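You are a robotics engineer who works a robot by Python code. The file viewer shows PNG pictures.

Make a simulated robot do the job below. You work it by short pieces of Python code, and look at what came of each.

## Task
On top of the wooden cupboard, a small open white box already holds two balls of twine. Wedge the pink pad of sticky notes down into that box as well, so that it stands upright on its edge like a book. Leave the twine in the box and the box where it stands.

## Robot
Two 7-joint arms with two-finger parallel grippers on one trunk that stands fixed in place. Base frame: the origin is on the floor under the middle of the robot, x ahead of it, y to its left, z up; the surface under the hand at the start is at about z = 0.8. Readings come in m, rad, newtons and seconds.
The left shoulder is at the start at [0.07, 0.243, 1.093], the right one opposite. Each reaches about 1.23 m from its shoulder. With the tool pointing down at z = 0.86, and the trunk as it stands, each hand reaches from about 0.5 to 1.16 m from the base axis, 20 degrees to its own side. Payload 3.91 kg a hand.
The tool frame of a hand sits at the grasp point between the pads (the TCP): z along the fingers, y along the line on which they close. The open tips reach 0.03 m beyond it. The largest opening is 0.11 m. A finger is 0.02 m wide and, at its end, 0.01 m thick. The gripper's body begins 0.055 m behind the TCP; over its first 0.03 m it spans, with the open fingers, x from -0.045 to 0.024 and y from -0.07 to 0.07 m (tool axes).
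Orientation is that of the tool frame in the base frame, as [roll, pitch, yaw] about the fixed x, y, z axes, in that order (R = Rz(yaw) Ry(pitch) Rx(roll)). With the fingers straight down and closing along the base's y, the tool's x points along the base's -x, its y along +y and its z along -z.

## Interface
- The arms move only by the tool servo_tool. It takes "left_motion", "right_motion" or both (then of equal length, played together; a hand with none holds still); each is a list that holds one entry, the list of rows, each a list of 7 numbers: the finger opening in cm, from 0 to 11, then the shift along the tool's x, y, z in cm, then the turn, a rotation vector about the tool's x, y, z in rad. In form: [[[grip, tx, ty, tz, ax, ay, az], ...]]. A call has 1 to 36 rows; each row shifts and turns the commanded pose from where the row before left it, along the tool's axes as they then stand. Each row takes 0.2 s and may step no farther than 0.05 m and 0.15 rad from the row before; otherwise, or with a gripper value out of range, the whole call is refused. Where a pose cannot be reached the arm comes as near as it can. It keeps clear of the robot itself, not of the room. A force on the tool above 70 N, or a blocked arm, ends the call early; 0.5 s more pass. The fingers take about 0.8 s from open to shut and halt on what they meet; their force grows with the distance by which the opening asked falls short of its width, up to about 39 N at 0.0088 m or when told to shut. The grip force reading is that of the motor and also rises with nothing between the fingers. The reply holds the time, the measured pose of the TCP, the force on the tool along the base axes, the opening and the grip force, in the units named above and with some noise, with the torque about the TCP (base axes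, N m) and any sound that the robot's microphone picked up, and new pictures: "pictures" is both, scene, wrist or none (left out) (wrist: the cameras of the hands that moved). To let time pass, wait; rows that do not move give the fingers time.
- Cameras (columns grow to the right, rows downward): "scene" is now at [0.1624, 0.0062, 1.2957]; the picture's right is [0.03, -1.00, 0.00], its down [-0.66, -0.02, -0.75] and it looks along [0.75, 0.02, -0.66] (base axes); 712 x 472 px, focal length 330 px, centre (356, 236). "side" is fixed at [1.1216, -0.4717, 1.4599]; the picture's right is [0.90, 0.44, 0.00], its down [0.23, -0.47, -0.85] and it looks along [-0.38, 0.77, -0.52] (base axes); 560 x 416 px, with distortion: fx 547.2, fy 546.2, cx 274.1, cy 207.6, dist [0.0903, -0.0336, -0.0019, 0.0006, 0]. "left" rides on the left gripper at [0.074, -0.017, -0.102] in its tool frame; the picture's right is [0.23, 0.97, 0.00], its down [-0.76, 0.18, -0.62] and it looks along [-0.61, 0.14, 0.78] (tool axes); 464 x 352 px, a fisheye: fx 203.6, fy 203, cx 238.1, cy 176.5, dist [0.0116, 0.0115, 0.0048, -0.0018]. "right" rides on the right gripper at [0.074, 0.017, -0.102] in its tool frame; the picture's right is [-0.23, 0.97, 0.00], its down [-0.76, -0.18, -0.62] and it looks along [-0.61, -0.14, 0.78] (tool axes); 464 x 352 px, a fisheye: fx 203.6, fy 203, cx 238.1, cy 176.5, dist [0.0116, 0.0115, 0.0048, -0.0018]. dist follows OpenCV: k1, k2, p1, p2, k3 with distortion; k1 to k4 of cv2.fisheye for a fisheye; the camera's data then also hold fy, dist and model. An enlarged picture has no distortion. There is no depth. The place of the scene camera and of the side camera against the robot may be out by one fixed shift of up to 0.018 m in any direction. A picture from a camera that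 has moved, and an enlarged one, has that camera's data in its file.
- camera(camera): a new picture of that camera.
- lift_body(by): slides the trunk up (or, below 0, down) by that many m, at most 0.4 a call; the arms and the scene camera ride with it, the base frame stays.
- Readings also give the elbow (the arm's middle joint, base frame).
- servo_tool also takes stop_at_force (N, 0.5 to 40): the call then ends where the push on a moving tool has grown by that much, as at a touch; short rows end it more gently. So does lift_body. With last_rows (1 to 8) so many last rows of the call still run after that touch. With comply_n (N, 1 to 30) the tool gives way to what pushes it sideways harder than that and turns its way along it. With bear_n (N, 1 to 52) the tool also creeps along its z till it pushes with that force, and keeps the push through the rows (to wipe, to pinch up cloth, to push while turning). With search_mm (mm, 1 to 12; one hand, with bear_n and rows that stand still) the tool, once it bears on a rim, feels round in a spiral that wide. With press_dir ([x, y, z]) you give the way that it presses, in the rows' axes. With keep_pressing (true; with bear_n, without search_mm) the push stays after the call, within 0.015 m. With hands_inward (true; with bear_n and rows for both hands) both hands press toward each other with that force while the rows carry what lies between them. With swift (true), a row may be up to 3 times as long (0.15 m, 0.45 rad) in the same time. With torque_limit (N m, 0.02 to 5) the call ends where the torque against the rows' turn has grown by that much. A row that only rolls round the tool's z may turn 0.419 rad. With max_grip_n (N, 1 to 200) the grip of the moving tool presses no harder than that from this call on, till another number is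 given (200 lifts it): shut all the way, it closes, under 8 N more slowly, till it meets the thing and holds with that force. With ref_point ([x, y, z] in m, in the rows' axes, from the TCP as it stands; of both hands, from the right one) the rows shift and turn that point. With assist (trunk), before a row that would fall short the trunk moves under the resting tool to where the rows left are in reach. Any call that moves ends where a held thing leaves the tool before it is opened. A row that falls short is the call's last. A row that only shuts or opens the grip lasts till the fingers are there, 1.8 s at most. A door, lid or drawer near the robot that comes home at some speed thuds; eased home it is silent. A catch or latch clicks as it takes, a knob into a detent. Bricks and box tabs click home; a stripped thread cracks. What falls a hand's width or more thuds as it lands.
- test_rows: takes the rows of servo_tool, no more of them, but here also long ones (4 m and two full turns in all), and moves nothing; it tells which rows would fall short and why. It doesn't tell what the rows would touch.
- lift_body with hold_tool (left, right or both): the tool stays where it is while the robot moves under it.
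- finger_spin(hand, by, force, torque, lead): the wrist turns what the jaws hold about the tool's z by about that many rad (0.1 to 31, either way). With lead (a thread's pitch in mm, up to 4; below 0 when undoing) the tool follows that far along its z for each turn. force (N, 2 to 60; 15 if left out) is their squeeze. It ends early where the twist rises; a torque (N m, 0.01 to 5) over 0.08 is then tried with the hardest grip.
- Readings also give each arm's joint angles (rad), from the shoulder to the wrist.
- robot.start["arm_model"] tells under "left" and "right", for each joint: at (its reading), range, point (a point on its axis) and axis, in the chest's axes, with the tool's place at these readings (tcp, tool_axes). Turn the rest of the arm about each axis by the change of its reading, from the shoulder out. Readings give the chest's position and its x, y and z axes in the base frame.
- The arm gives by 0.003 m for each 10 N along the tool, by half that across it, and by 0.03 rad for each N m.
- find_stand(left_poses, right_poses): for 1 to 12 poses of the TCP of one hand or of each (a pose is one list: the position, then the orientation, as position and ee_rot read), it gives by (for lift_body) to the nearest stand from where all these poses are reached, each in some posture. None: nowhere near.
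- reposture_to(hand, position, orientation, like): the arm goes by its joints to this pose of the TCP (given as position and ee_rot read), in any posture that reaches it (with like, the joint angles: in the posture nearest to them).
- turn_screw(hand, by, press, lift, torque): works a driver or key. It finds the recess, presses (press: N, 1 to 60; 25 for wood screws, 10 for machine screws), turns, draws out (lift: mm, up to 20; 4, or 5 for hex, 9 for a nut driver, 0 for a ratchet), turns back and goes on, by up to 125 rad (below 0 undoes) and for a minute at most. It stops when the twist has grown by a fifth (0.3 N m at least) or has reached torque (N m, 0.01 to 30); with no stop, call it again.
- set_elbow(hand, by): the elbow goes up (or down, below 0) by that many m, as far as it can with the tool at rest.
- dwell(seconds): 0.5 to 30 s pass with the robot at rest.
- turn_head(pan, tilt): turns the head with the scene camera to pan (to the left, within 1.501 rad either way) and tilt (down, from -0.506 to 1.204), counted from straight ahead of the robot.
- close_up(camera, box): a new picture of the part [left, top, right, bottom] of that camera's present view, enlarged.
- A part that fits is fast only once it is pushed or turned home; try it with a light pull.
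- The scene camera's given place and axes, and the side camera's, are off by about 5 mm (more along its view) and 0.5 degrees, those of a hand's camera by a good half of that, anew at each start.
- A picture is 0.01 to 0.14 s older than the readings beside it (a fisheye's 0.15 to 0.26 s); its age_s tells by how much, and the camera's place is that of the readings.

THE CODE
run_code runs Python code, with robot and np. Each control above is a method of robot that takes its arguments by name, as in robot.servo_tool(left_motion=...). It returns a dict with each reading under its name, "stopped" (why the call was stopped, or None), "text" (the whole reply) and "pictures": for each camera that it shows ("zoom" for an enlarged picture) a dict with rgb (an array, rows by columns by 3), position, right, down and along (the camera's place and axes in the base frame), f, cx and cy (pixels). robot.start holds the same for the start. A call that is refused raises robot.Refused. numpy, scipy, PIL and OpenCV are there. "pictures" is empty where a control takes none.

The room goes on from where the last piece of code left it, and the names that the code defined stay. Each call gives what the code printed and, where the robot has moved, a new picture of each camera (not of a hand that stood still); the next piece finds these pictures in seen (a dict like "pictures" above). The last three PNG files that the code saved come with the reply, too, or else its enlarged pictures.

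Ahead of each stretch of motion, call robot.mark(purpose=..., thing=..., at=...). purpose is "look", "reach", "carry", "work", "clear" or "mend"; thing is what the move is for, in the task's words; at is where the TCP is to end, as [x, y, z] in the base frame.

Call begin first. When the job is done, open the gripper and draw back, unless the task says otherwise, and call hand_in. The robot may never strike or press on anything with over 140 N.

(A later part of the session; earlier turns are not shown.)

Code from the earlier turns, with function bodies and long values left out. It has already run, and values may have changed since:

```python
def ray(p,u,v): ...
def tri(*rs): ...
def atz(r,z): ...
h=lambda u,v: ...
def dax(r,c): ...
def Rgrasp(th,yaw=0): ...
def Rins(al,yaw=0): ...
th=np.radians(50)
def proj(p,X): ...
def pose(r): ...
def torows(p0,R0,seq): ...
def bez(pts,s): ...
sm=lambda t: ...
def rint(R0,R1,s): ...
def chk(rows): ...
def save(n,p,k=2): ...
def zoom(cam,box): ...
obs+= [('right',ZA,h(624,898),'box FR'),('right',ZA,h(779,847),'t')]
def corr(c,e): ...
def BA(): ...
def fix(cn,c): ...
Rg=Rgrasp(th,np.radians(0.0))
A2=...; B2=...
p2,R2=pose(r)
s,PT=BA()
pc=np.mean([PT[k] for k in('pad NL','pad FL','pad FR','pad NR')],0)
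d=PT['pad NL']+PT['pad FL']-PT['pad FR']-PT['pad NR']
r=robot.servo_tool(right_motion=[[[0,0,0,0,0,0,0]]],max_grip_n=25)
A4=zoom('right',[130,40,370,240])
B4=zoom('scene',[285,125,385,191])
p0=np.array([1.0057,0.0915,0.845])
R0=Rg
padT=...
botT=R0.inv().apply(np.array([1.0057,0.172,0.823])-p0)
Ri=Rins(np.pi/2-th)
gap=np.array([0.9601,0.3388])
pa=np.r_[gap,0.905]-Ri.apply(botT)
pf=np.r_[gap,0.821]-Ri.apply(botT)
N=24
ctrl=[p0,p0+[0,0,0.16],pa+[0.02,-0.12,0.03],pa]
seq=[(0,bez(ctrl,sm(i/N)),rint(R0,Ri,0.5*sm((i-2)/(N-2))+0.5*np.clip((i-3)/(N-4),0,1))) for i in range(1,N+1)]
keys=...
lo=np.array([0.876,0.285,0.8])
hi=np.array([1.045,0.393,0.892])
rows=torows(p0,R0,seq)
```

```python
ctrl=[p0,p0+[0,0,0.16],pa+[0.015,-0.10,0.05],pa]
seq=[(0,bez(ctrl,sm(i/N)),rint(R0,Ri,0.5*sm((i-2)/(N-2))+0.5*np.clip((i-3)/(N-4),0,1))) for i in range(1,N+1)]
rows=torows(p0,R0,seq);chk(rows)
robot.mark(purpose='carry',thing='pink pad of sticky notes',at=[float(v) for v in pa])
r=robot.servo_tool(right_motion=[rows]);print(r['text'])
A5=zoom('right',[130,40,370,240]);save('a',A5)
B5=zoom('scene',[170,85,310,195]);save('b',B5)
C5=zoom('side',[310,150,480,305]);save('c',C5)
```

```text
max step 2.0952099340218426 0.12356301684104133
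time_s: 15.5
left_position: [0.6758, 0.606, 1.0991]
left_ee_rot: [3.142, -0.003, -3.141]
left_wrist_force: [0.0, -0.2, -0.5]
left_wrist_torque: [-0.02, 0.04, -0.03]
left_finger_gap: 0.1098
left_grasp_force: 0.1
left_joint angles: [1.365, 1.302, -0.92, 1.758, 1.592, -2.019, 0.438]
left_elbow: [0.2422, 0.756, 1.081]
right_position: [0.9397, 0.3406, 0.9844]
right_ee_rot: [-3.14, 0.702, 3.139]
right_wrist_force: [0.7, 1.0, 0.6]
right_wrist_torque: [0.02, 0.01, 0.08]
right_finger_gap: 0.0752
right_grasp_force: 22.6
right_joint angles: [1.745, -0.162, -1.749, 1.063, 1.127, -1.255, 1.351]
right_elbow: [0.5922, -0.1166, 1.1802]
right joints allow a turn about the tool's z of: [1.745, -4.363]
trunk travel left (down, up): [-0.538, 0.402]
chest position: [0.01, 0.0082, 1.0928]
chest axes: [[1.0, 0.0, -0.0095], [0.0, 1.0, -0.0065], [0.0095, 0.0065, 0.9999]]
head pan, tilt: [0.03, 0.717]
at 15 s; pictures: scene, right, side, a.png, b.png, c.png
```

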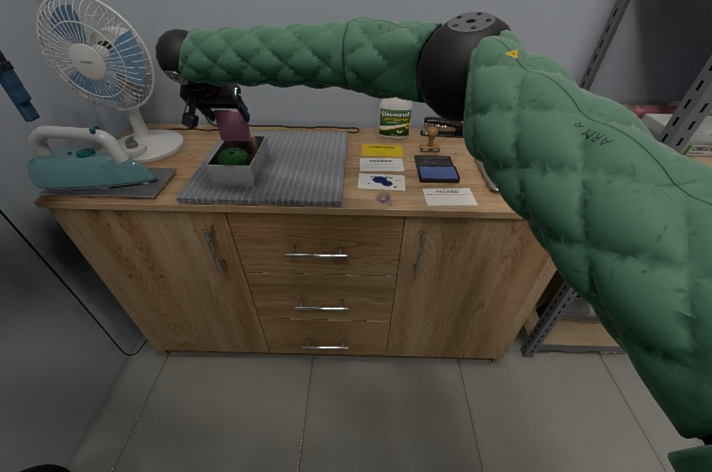

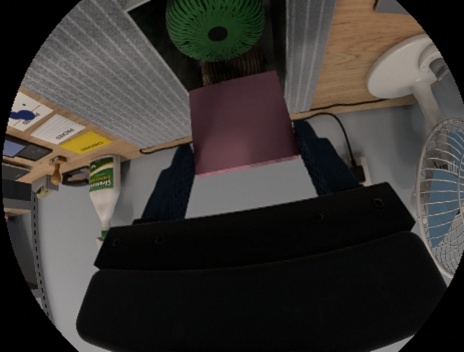

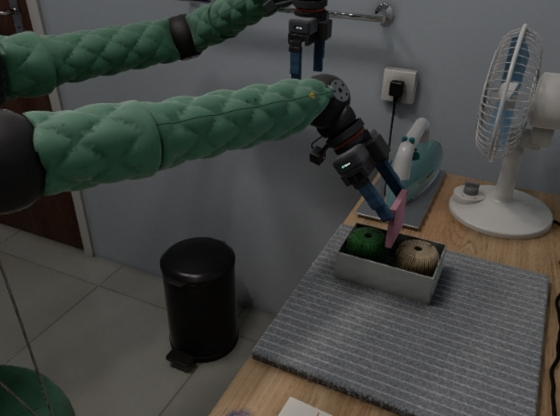

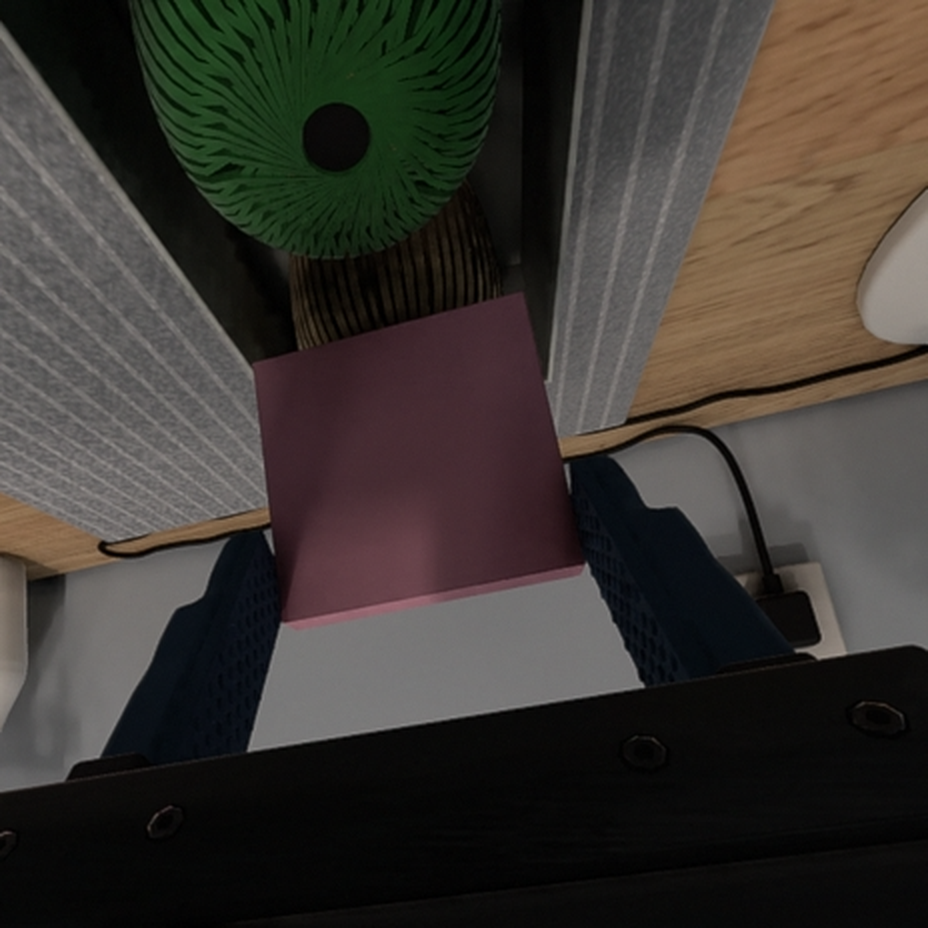

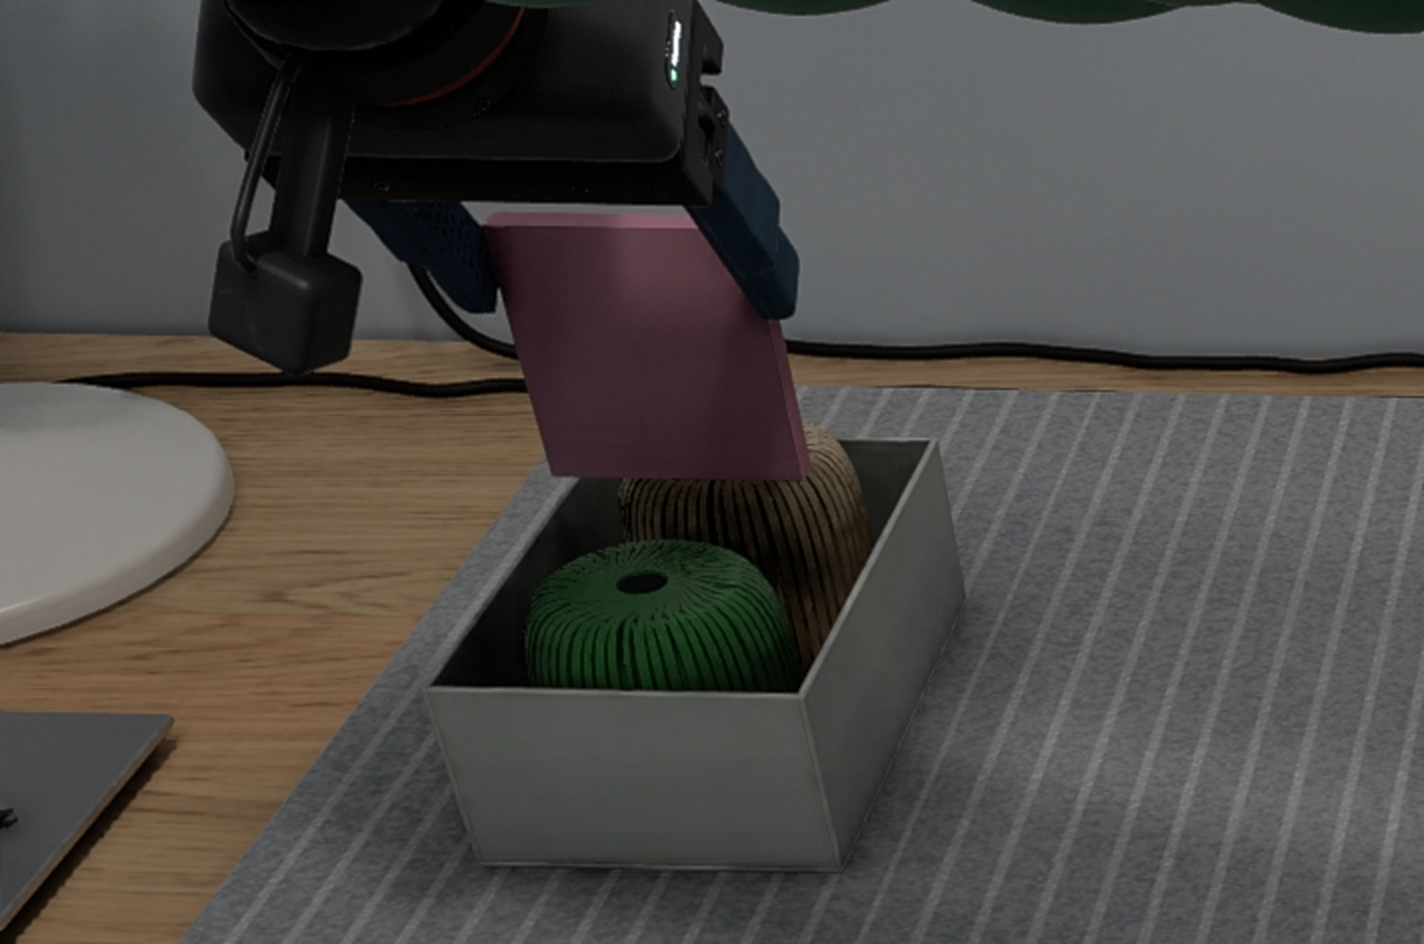

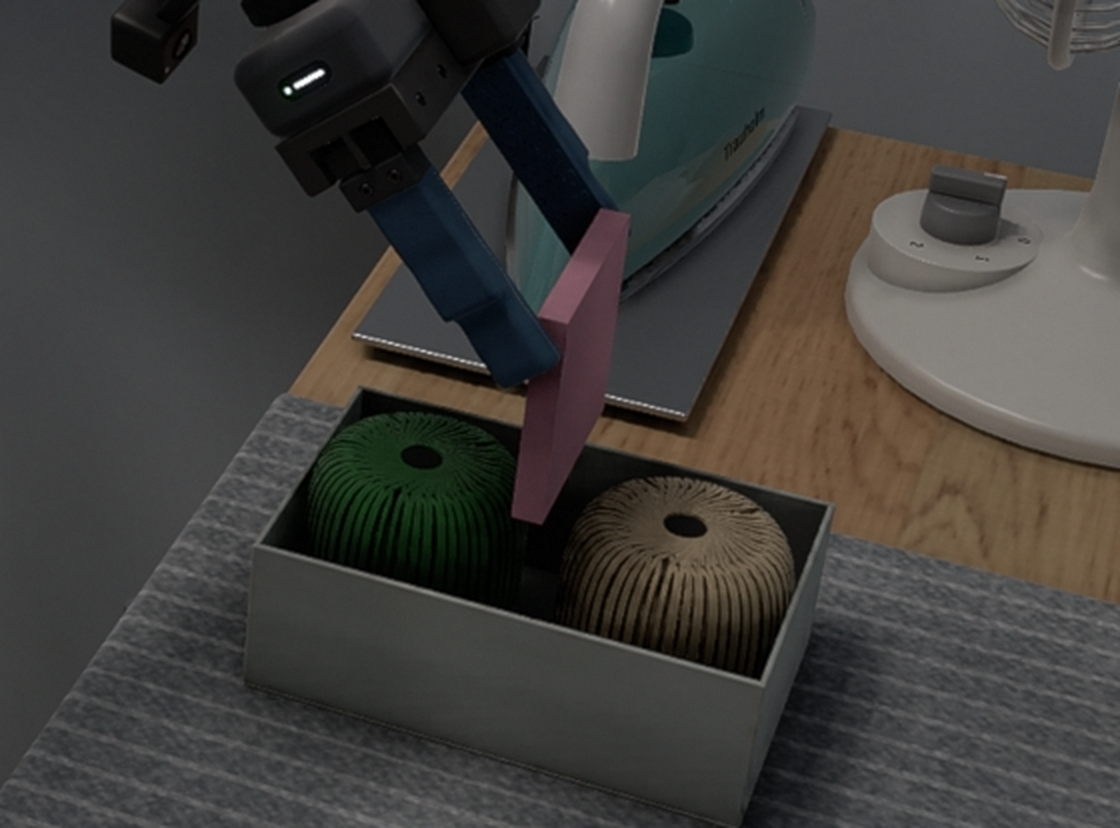

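```python
cs=[fix('right',A5),fix('scene',B5),fix('side',C5)]
O5={'bot R near':((253,364),(799,480),(513,516)),'bot R far':(None,(809,468),(543,524)),'bot L near':((523,293),(551,475),None),'top L near':((583,564),(485,225),(601,208)),'top L far':(None,(497,212),(630,215)),'top R near':((283,622),None,(537,316)),
'g':((336,137),(642,583),(421,457)),'box NR':(None,(803,695),(254,546)),'box NL':(None,(427,688),(361,388)),'box FR':(None,(938,439),(763,684))}
Q={}
for k,v in O5.items():
    X,e=tri(*[ray(c,*h(*u)) for c,u in zip(cs,v) if u]);Q[k]=X
    print(k,X,np.array(e), tri(ray(cs[1],*h(*v[1])),ray(cs[2],*h(*v[2])))[0] if v[1] and v[2] else '')
def aty(r,y): o,d=r;return o+d*(y-o[1])/d[1]
print('side-only, y fixed')
for n,u,y in [('g',(421,457),.3388),('t',(684,525),.3388),('bRn',(513,516),.3008),('bRf',(543,524),.3008),('tRn',(537,316),.3008),('tRf',(568,324),.3008),('tLn',(601,208),.3768),('tLf',(630,215),.3768)]: print(n,aty(ray(cs[2],*h(*u)),y))
for u in [(5,35),(130,205),(250,370),(588,5),(570,180),(551,375)]: print(atz(ray(cs[0],*h(*u)),0.878))
p,R=pose(r);print(p+R.apply(botT))
```

```text
bot R near [0.9563 0.3009 0.9043] [0.0012 0.0008 0.0006] [0.957  0.3014 0.9045]
bot R far [0.9668 0.3013 0.904 ] [0. 0.] [0.9668 0.3013 0.904 ]
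bot L near [0.9545 0.3756 0.9055] [0.0005 0.0005] 
top L near [0.9571 0.376  0.9794] [0.0007 0.0005 0.0006] [0.9571 0.3755 0.98  ]
top L far [0.9668 0.3754 0.9799] [0.0002 0.0002] [0.9668 0.3754 0.9799]
top R near [0.9566 0.3006 0.9793] [0.0008 0.0008] 
g [0.9145 0.3394 0.8913] [0.0011 0.0008 0.0005] [0.9151 0.3391 0.8918]
box NR [0.8761 0.2844 0.8783] [0.0003 0.0003] [0.8761 0.2844 0.8783]
box NL [0.8767 0.3923 0.8779] [0. 0.] [0.8767 0.3923 0.8779]
box FR [1.0443 0.2841 0.8779] [0.0001 0.0001] [1.0443 0.2841 0.8779]
side-only, y fixed
g [0.9151 0.3388 0.8919]
t [1.0049 0.3388 0.8912]
bRn [0.957  0.3008 0.9045]
bRf [0.9669 0.3008 0.9044]
tRn [0.9569 0.3008 0.98  ]
tRf [0.9667 0.3008 0.9797]
tLn [0.9569 0.3768 0.9797]
tLf [0.9665 0.3768 0.9794]
[0.8884 0.2858 0.878 ]
[0.9238 0.286  0.878 ]
[0.9902 0.2859 0.878 ]
[0.9142 0.3932 0.878 ]
[0.952  0.3933 0.878 ]
[1.0383 0.394  0.878 ]
[0.962  0.3404 0.904 ]
at 15 s; pictures: none, as the robot has not moved
```

```python
p0,R0=pose(r)
dz=[5,10,20,30,40,50,60,70,76,80,82,84,85.5,87]
seq=[(0,p0+np.array([-0.0018,0.0004,0])*min(1,(i+1)/2)-[0,0,d/1000],R0) for i,d in enumerate(dz)]
robot.mark(purpose='work',thing='pink pad of sticky notes',at=[float(v) for v in seq[-3][1]])
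r=robot.servo_tool(right_motion=[torows(p0,R0,seq)],stop_at_force=4);print(r['text'])
p,R=pose(r);print(p+R.apply(botT))
A6=zoom('right',[110,40,390,240]);save('a',A6)
B6=zoom('scene',[170,100,300,195]);save('b',B6)
C6=zoom('side',[315,195,465,305]);save('c',C6)
```

```text
time_s: 20.2
left_position: [0.6761, 0.6059, 1.099]
left_ee_rot: [3.142, -0.003, 3.141]
left_wrist_force: [-0.7, 0.6, -0.4]
left_wrist_torque: [0.01, -0.01, 0.02]
left_finger_gap: 0.1098
left_grasp_force: 0.0
left_joint angles: [1.365, 1.302, -0.92, 1.756, 1.592, -2.021, 0.438]
left_elbow: [0.2408, 0.7549, 1.0785]
right_position: [0.9366, 0.3388, 0.9]
right_ee_rot: [3.14, 0.702, 3.137]
right_wrist_force: [-0.1, 0.1, 0.5]
right_wrist_torque: [0.06, 0.06, 0.0]
right_finger_gap: 0.0752
right_grasp_force: 22.0
right_joint angles: [1.66, -0.168, -1.794, 1.068, 1.056, -1.208, 1.408]
right_elbow: [0.5957, -0.1166, 1.1304]
right joints allow a turn about the tool's z of: [2.094, -4.363]
trunk travel left (down, up): [-0.538, 0.402]
chest position: [0.0099, 0.0075, 1.0926]
chest axes: [[1.0, 0.0, -0.0095], [0.0, 1.0, -0.0063], [0.0095, 0.0063, 0.9999]]
head pan, tilt: [0.03, 0.717]
stopped in row 14 (right hand): the force on the tool changed by as much as was asked; the commanded pose now lies on the row's line, as far along as the tool got
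[0.9589 0.3388 0.8196]
at 20 s; pictures: scene, right, side, a.png, b.png, c.png
```

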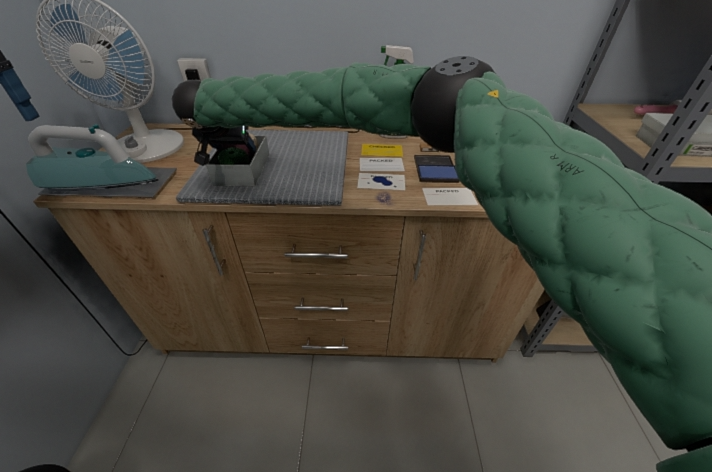

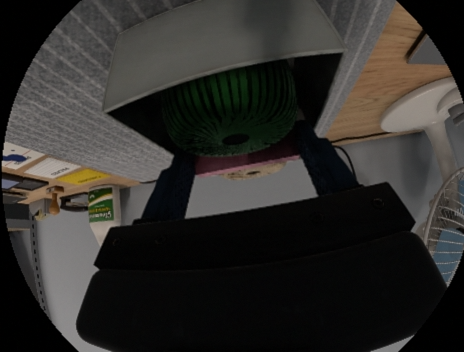

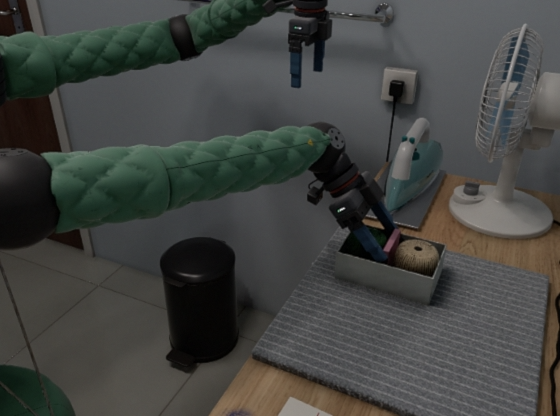

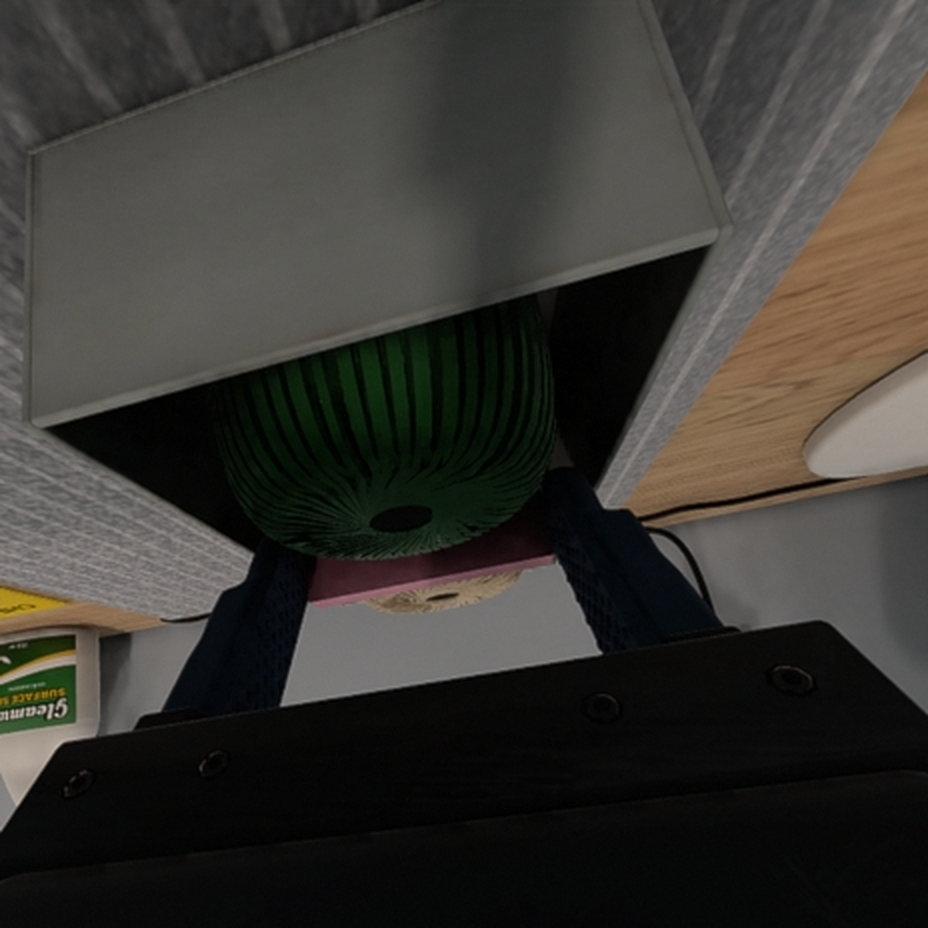

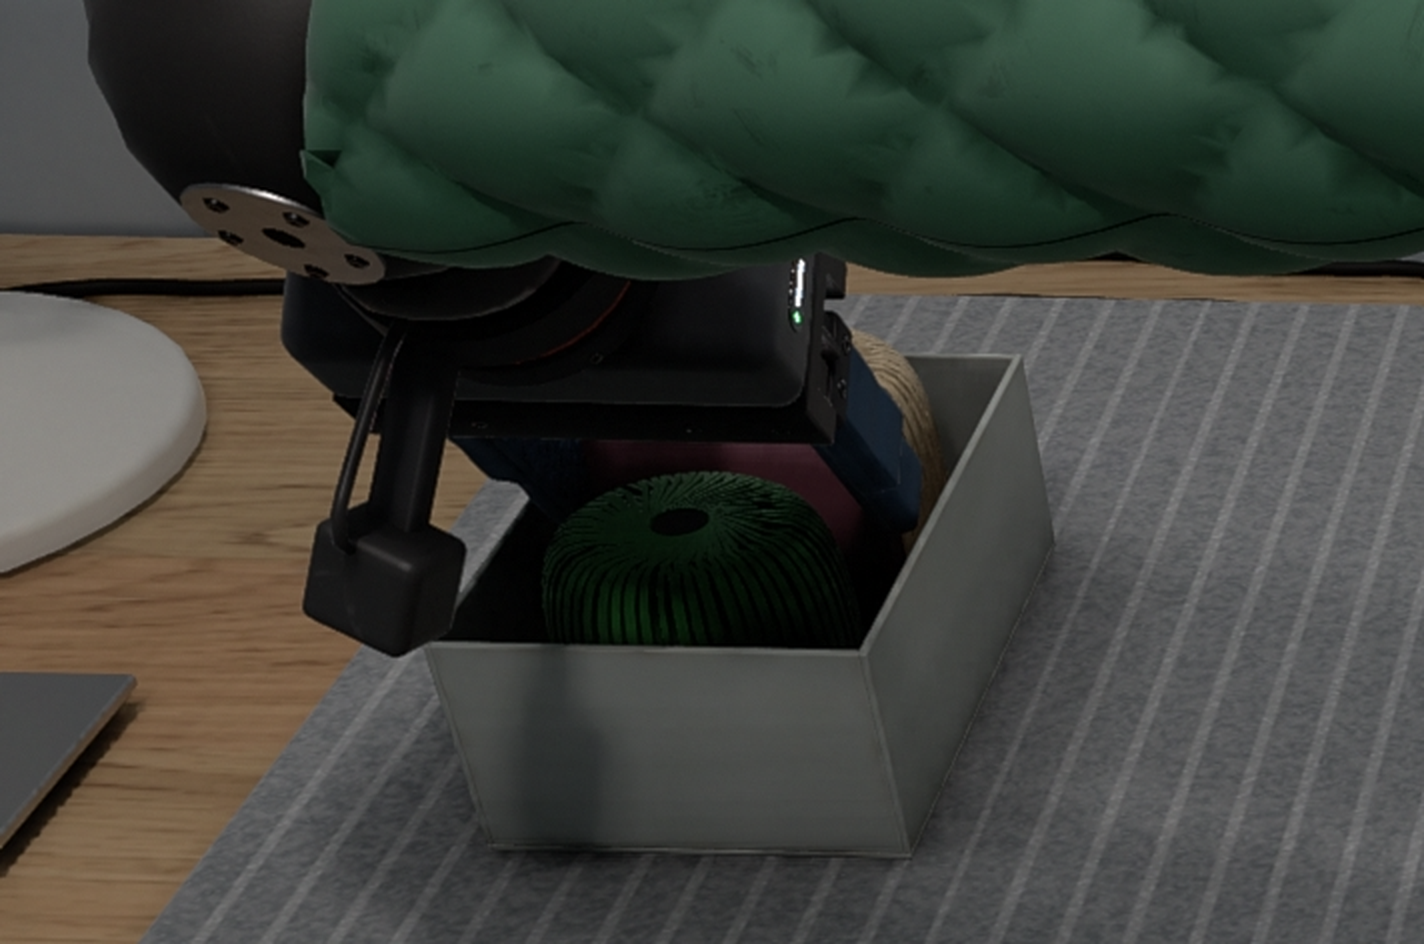

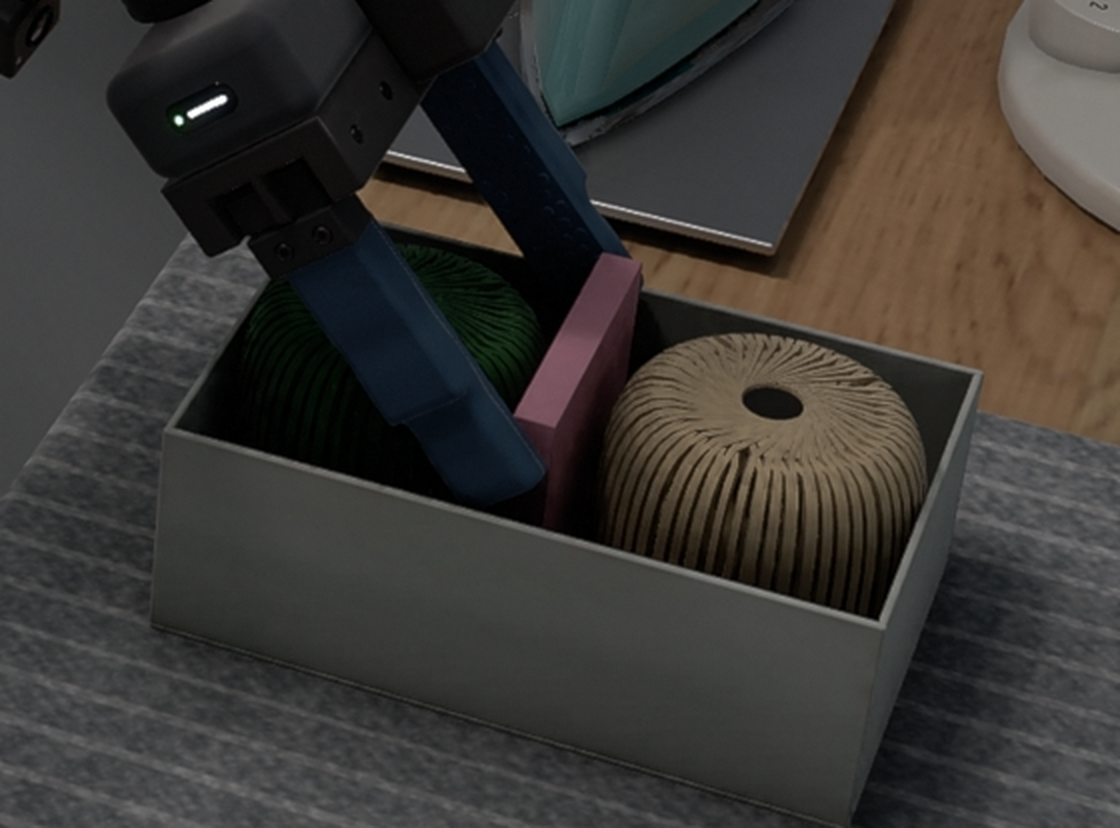

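```python
p0,R0=pose(r)
pe=p0+[-0.09,-0.02,0.14]
robot.mark(purpose='clear',thing='pink pad of sticky notes',at=[float(v) for v in pe])
r=robot.servo_tool(right_motion=[[[8.15,0,0,0,0,0,0]]]);print(r['right_finger_gap'],r['right_grasp_force'],r['right_wrist_force'],r['stopped'])
if r['right_finger_gap']>0.079:
    N=10
    ctrl=[p0,p0+[-0.005,0,0.08],pe]
    seq=[(8.15+2.85*sm((i-4)/5),bez(ctrl,sm(i/N)),R0) for i in range(1,N+1)]
    r=robot.servo_tool(right_motion=[torows(p0,R0,seq)]);print(r['text'])
B7=zoom('scene',[180,110,300,195]);save('b',B7)
C7=zoom('side',[315,195,465,305]);save('c',C7)
```

```text
0.0811 0.1 [-0.3, 0.9, -0.1] None
time_s: 23.5
left_position: [0.6761, 0.6059, 1.099]
left_ee_rot: [3.142, -0.003, 3.141]
left_wrist_force: [0.9, -0.6, 0.0]
left_wrist_torque: [0.0, 0.01, 0.01]
left_finger_gap: 0.1098
left_grasp_force: 0.1
left_joint angles: [1.365, 1.302, -0.92, 1.754, 1.592, -2.021, 0.438]
left_elbow: [0.2438, 0.7553, 1.0786]
right_position: [0.846, 0.3202, 1.0409]
right_ee_rot: [3.14, 0.702, 3.135]
right_wrist_force: [-0.3, 0.6, -0.6]
right_wrist_torque: [-0.01, 0.01, 0.03]
right_finger_gap: 0.1101
right_grasp_force: 0.1
right_joint angles: [1.827, -0.063, -1.693, 1.36, 1.14, -1.396, 1.499]
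right_elbow: [0.5886, -0.1726, 1.2213]
right joints allow a turn about the tool's z of: [2.094, -4.538]
trunk travel left (down, up): [-0.538, 0.402]
chest position: [0.0097, 0.0072, 1.0924]
chest axes: [[1.0, -0.0001, -0.0094], [0.0, 1.0, -0.006], [0.0094, 0.006, 0.9999]]
head pan, tilt: [0.03, 0.717]
at 24 s; pictures: scene, right, side, b.png, c.png
```

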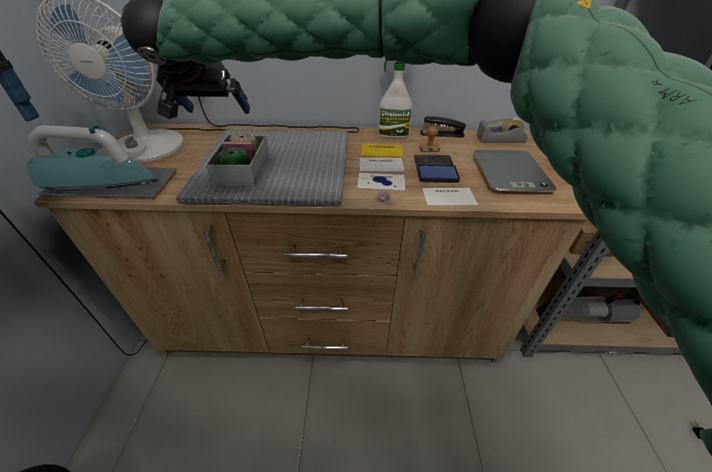

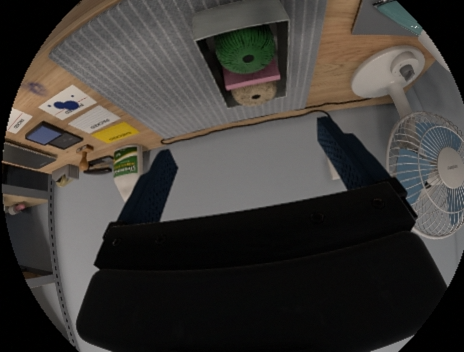

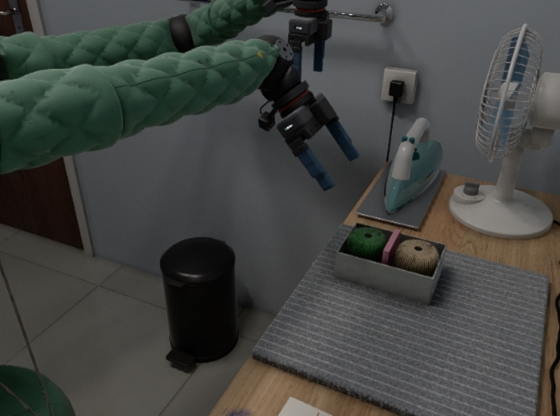

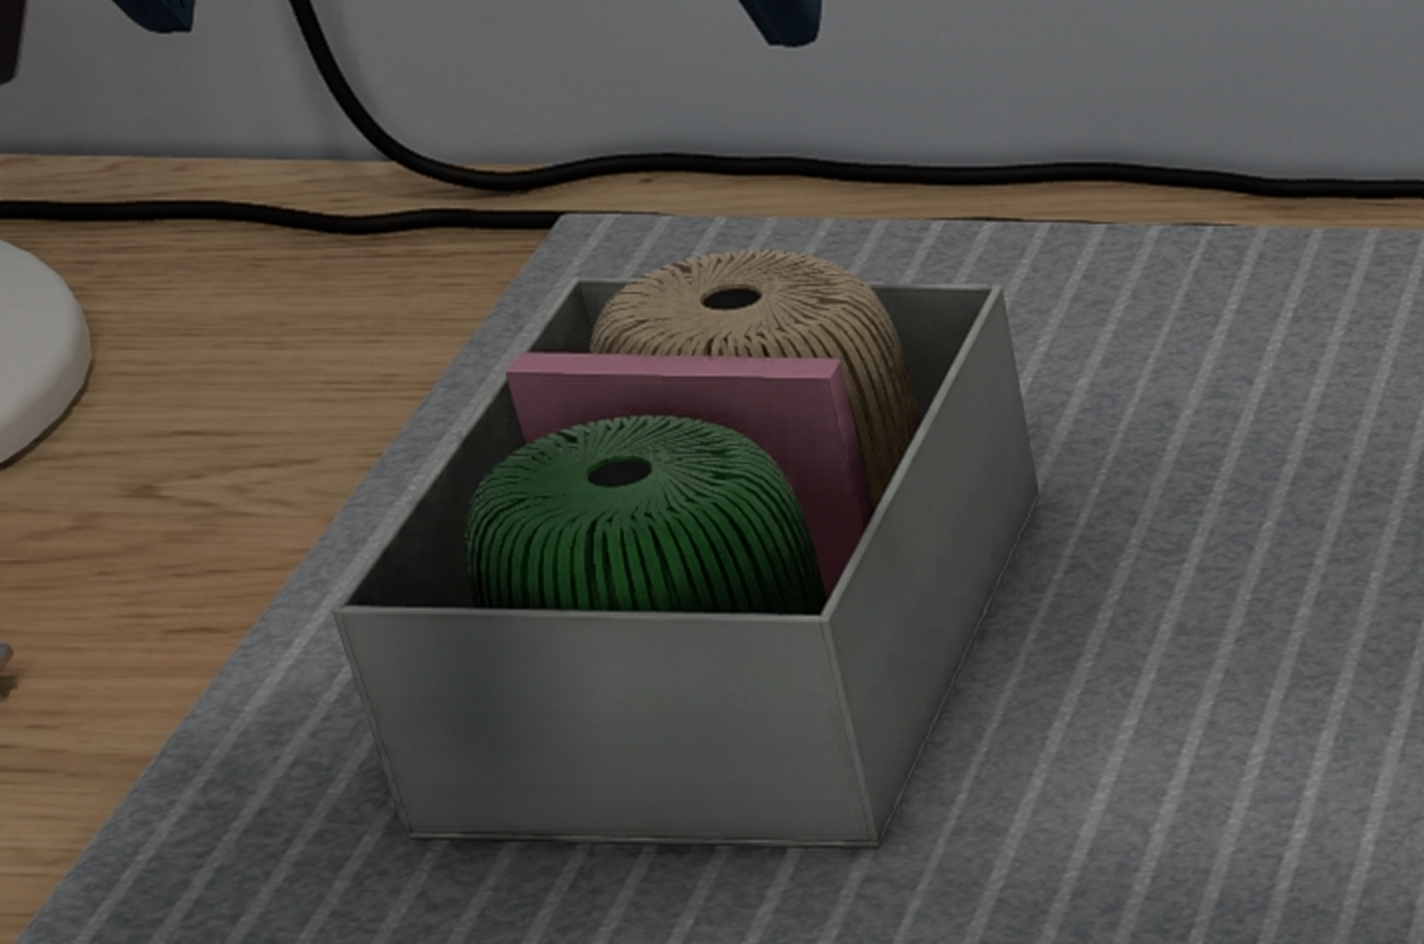

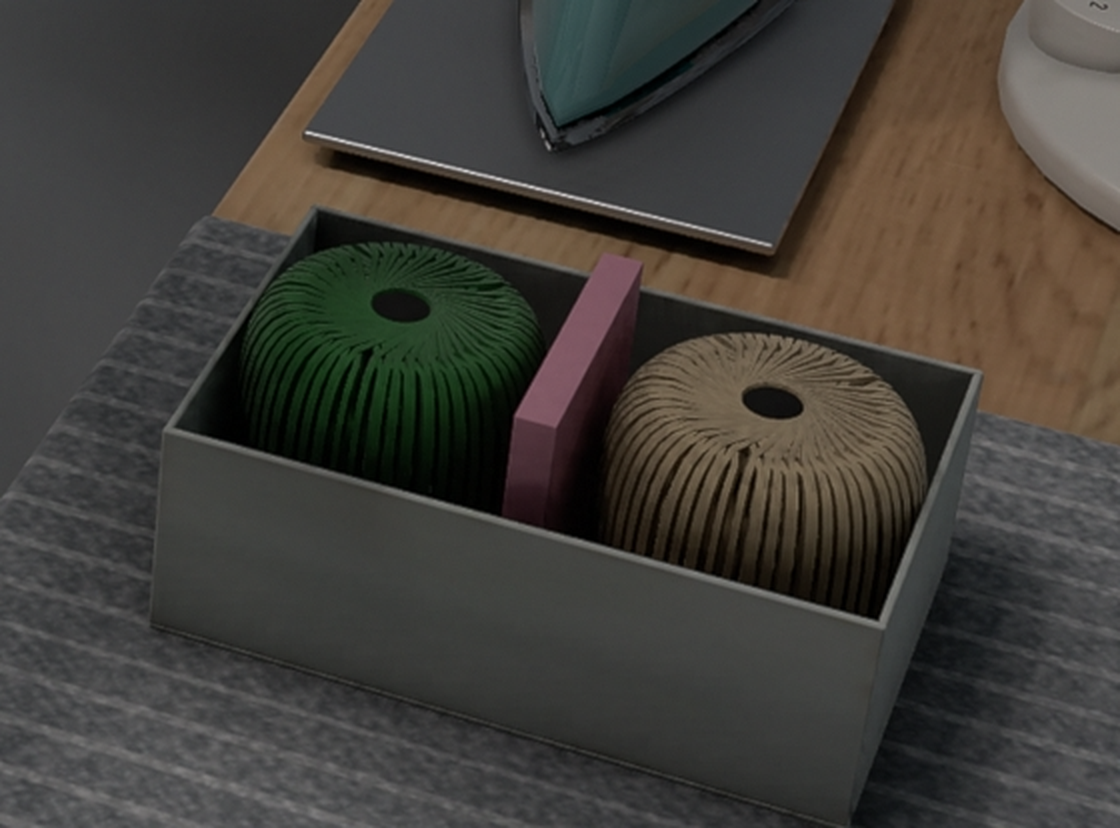

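Request:
hand_in()

```text
Handed in.
```

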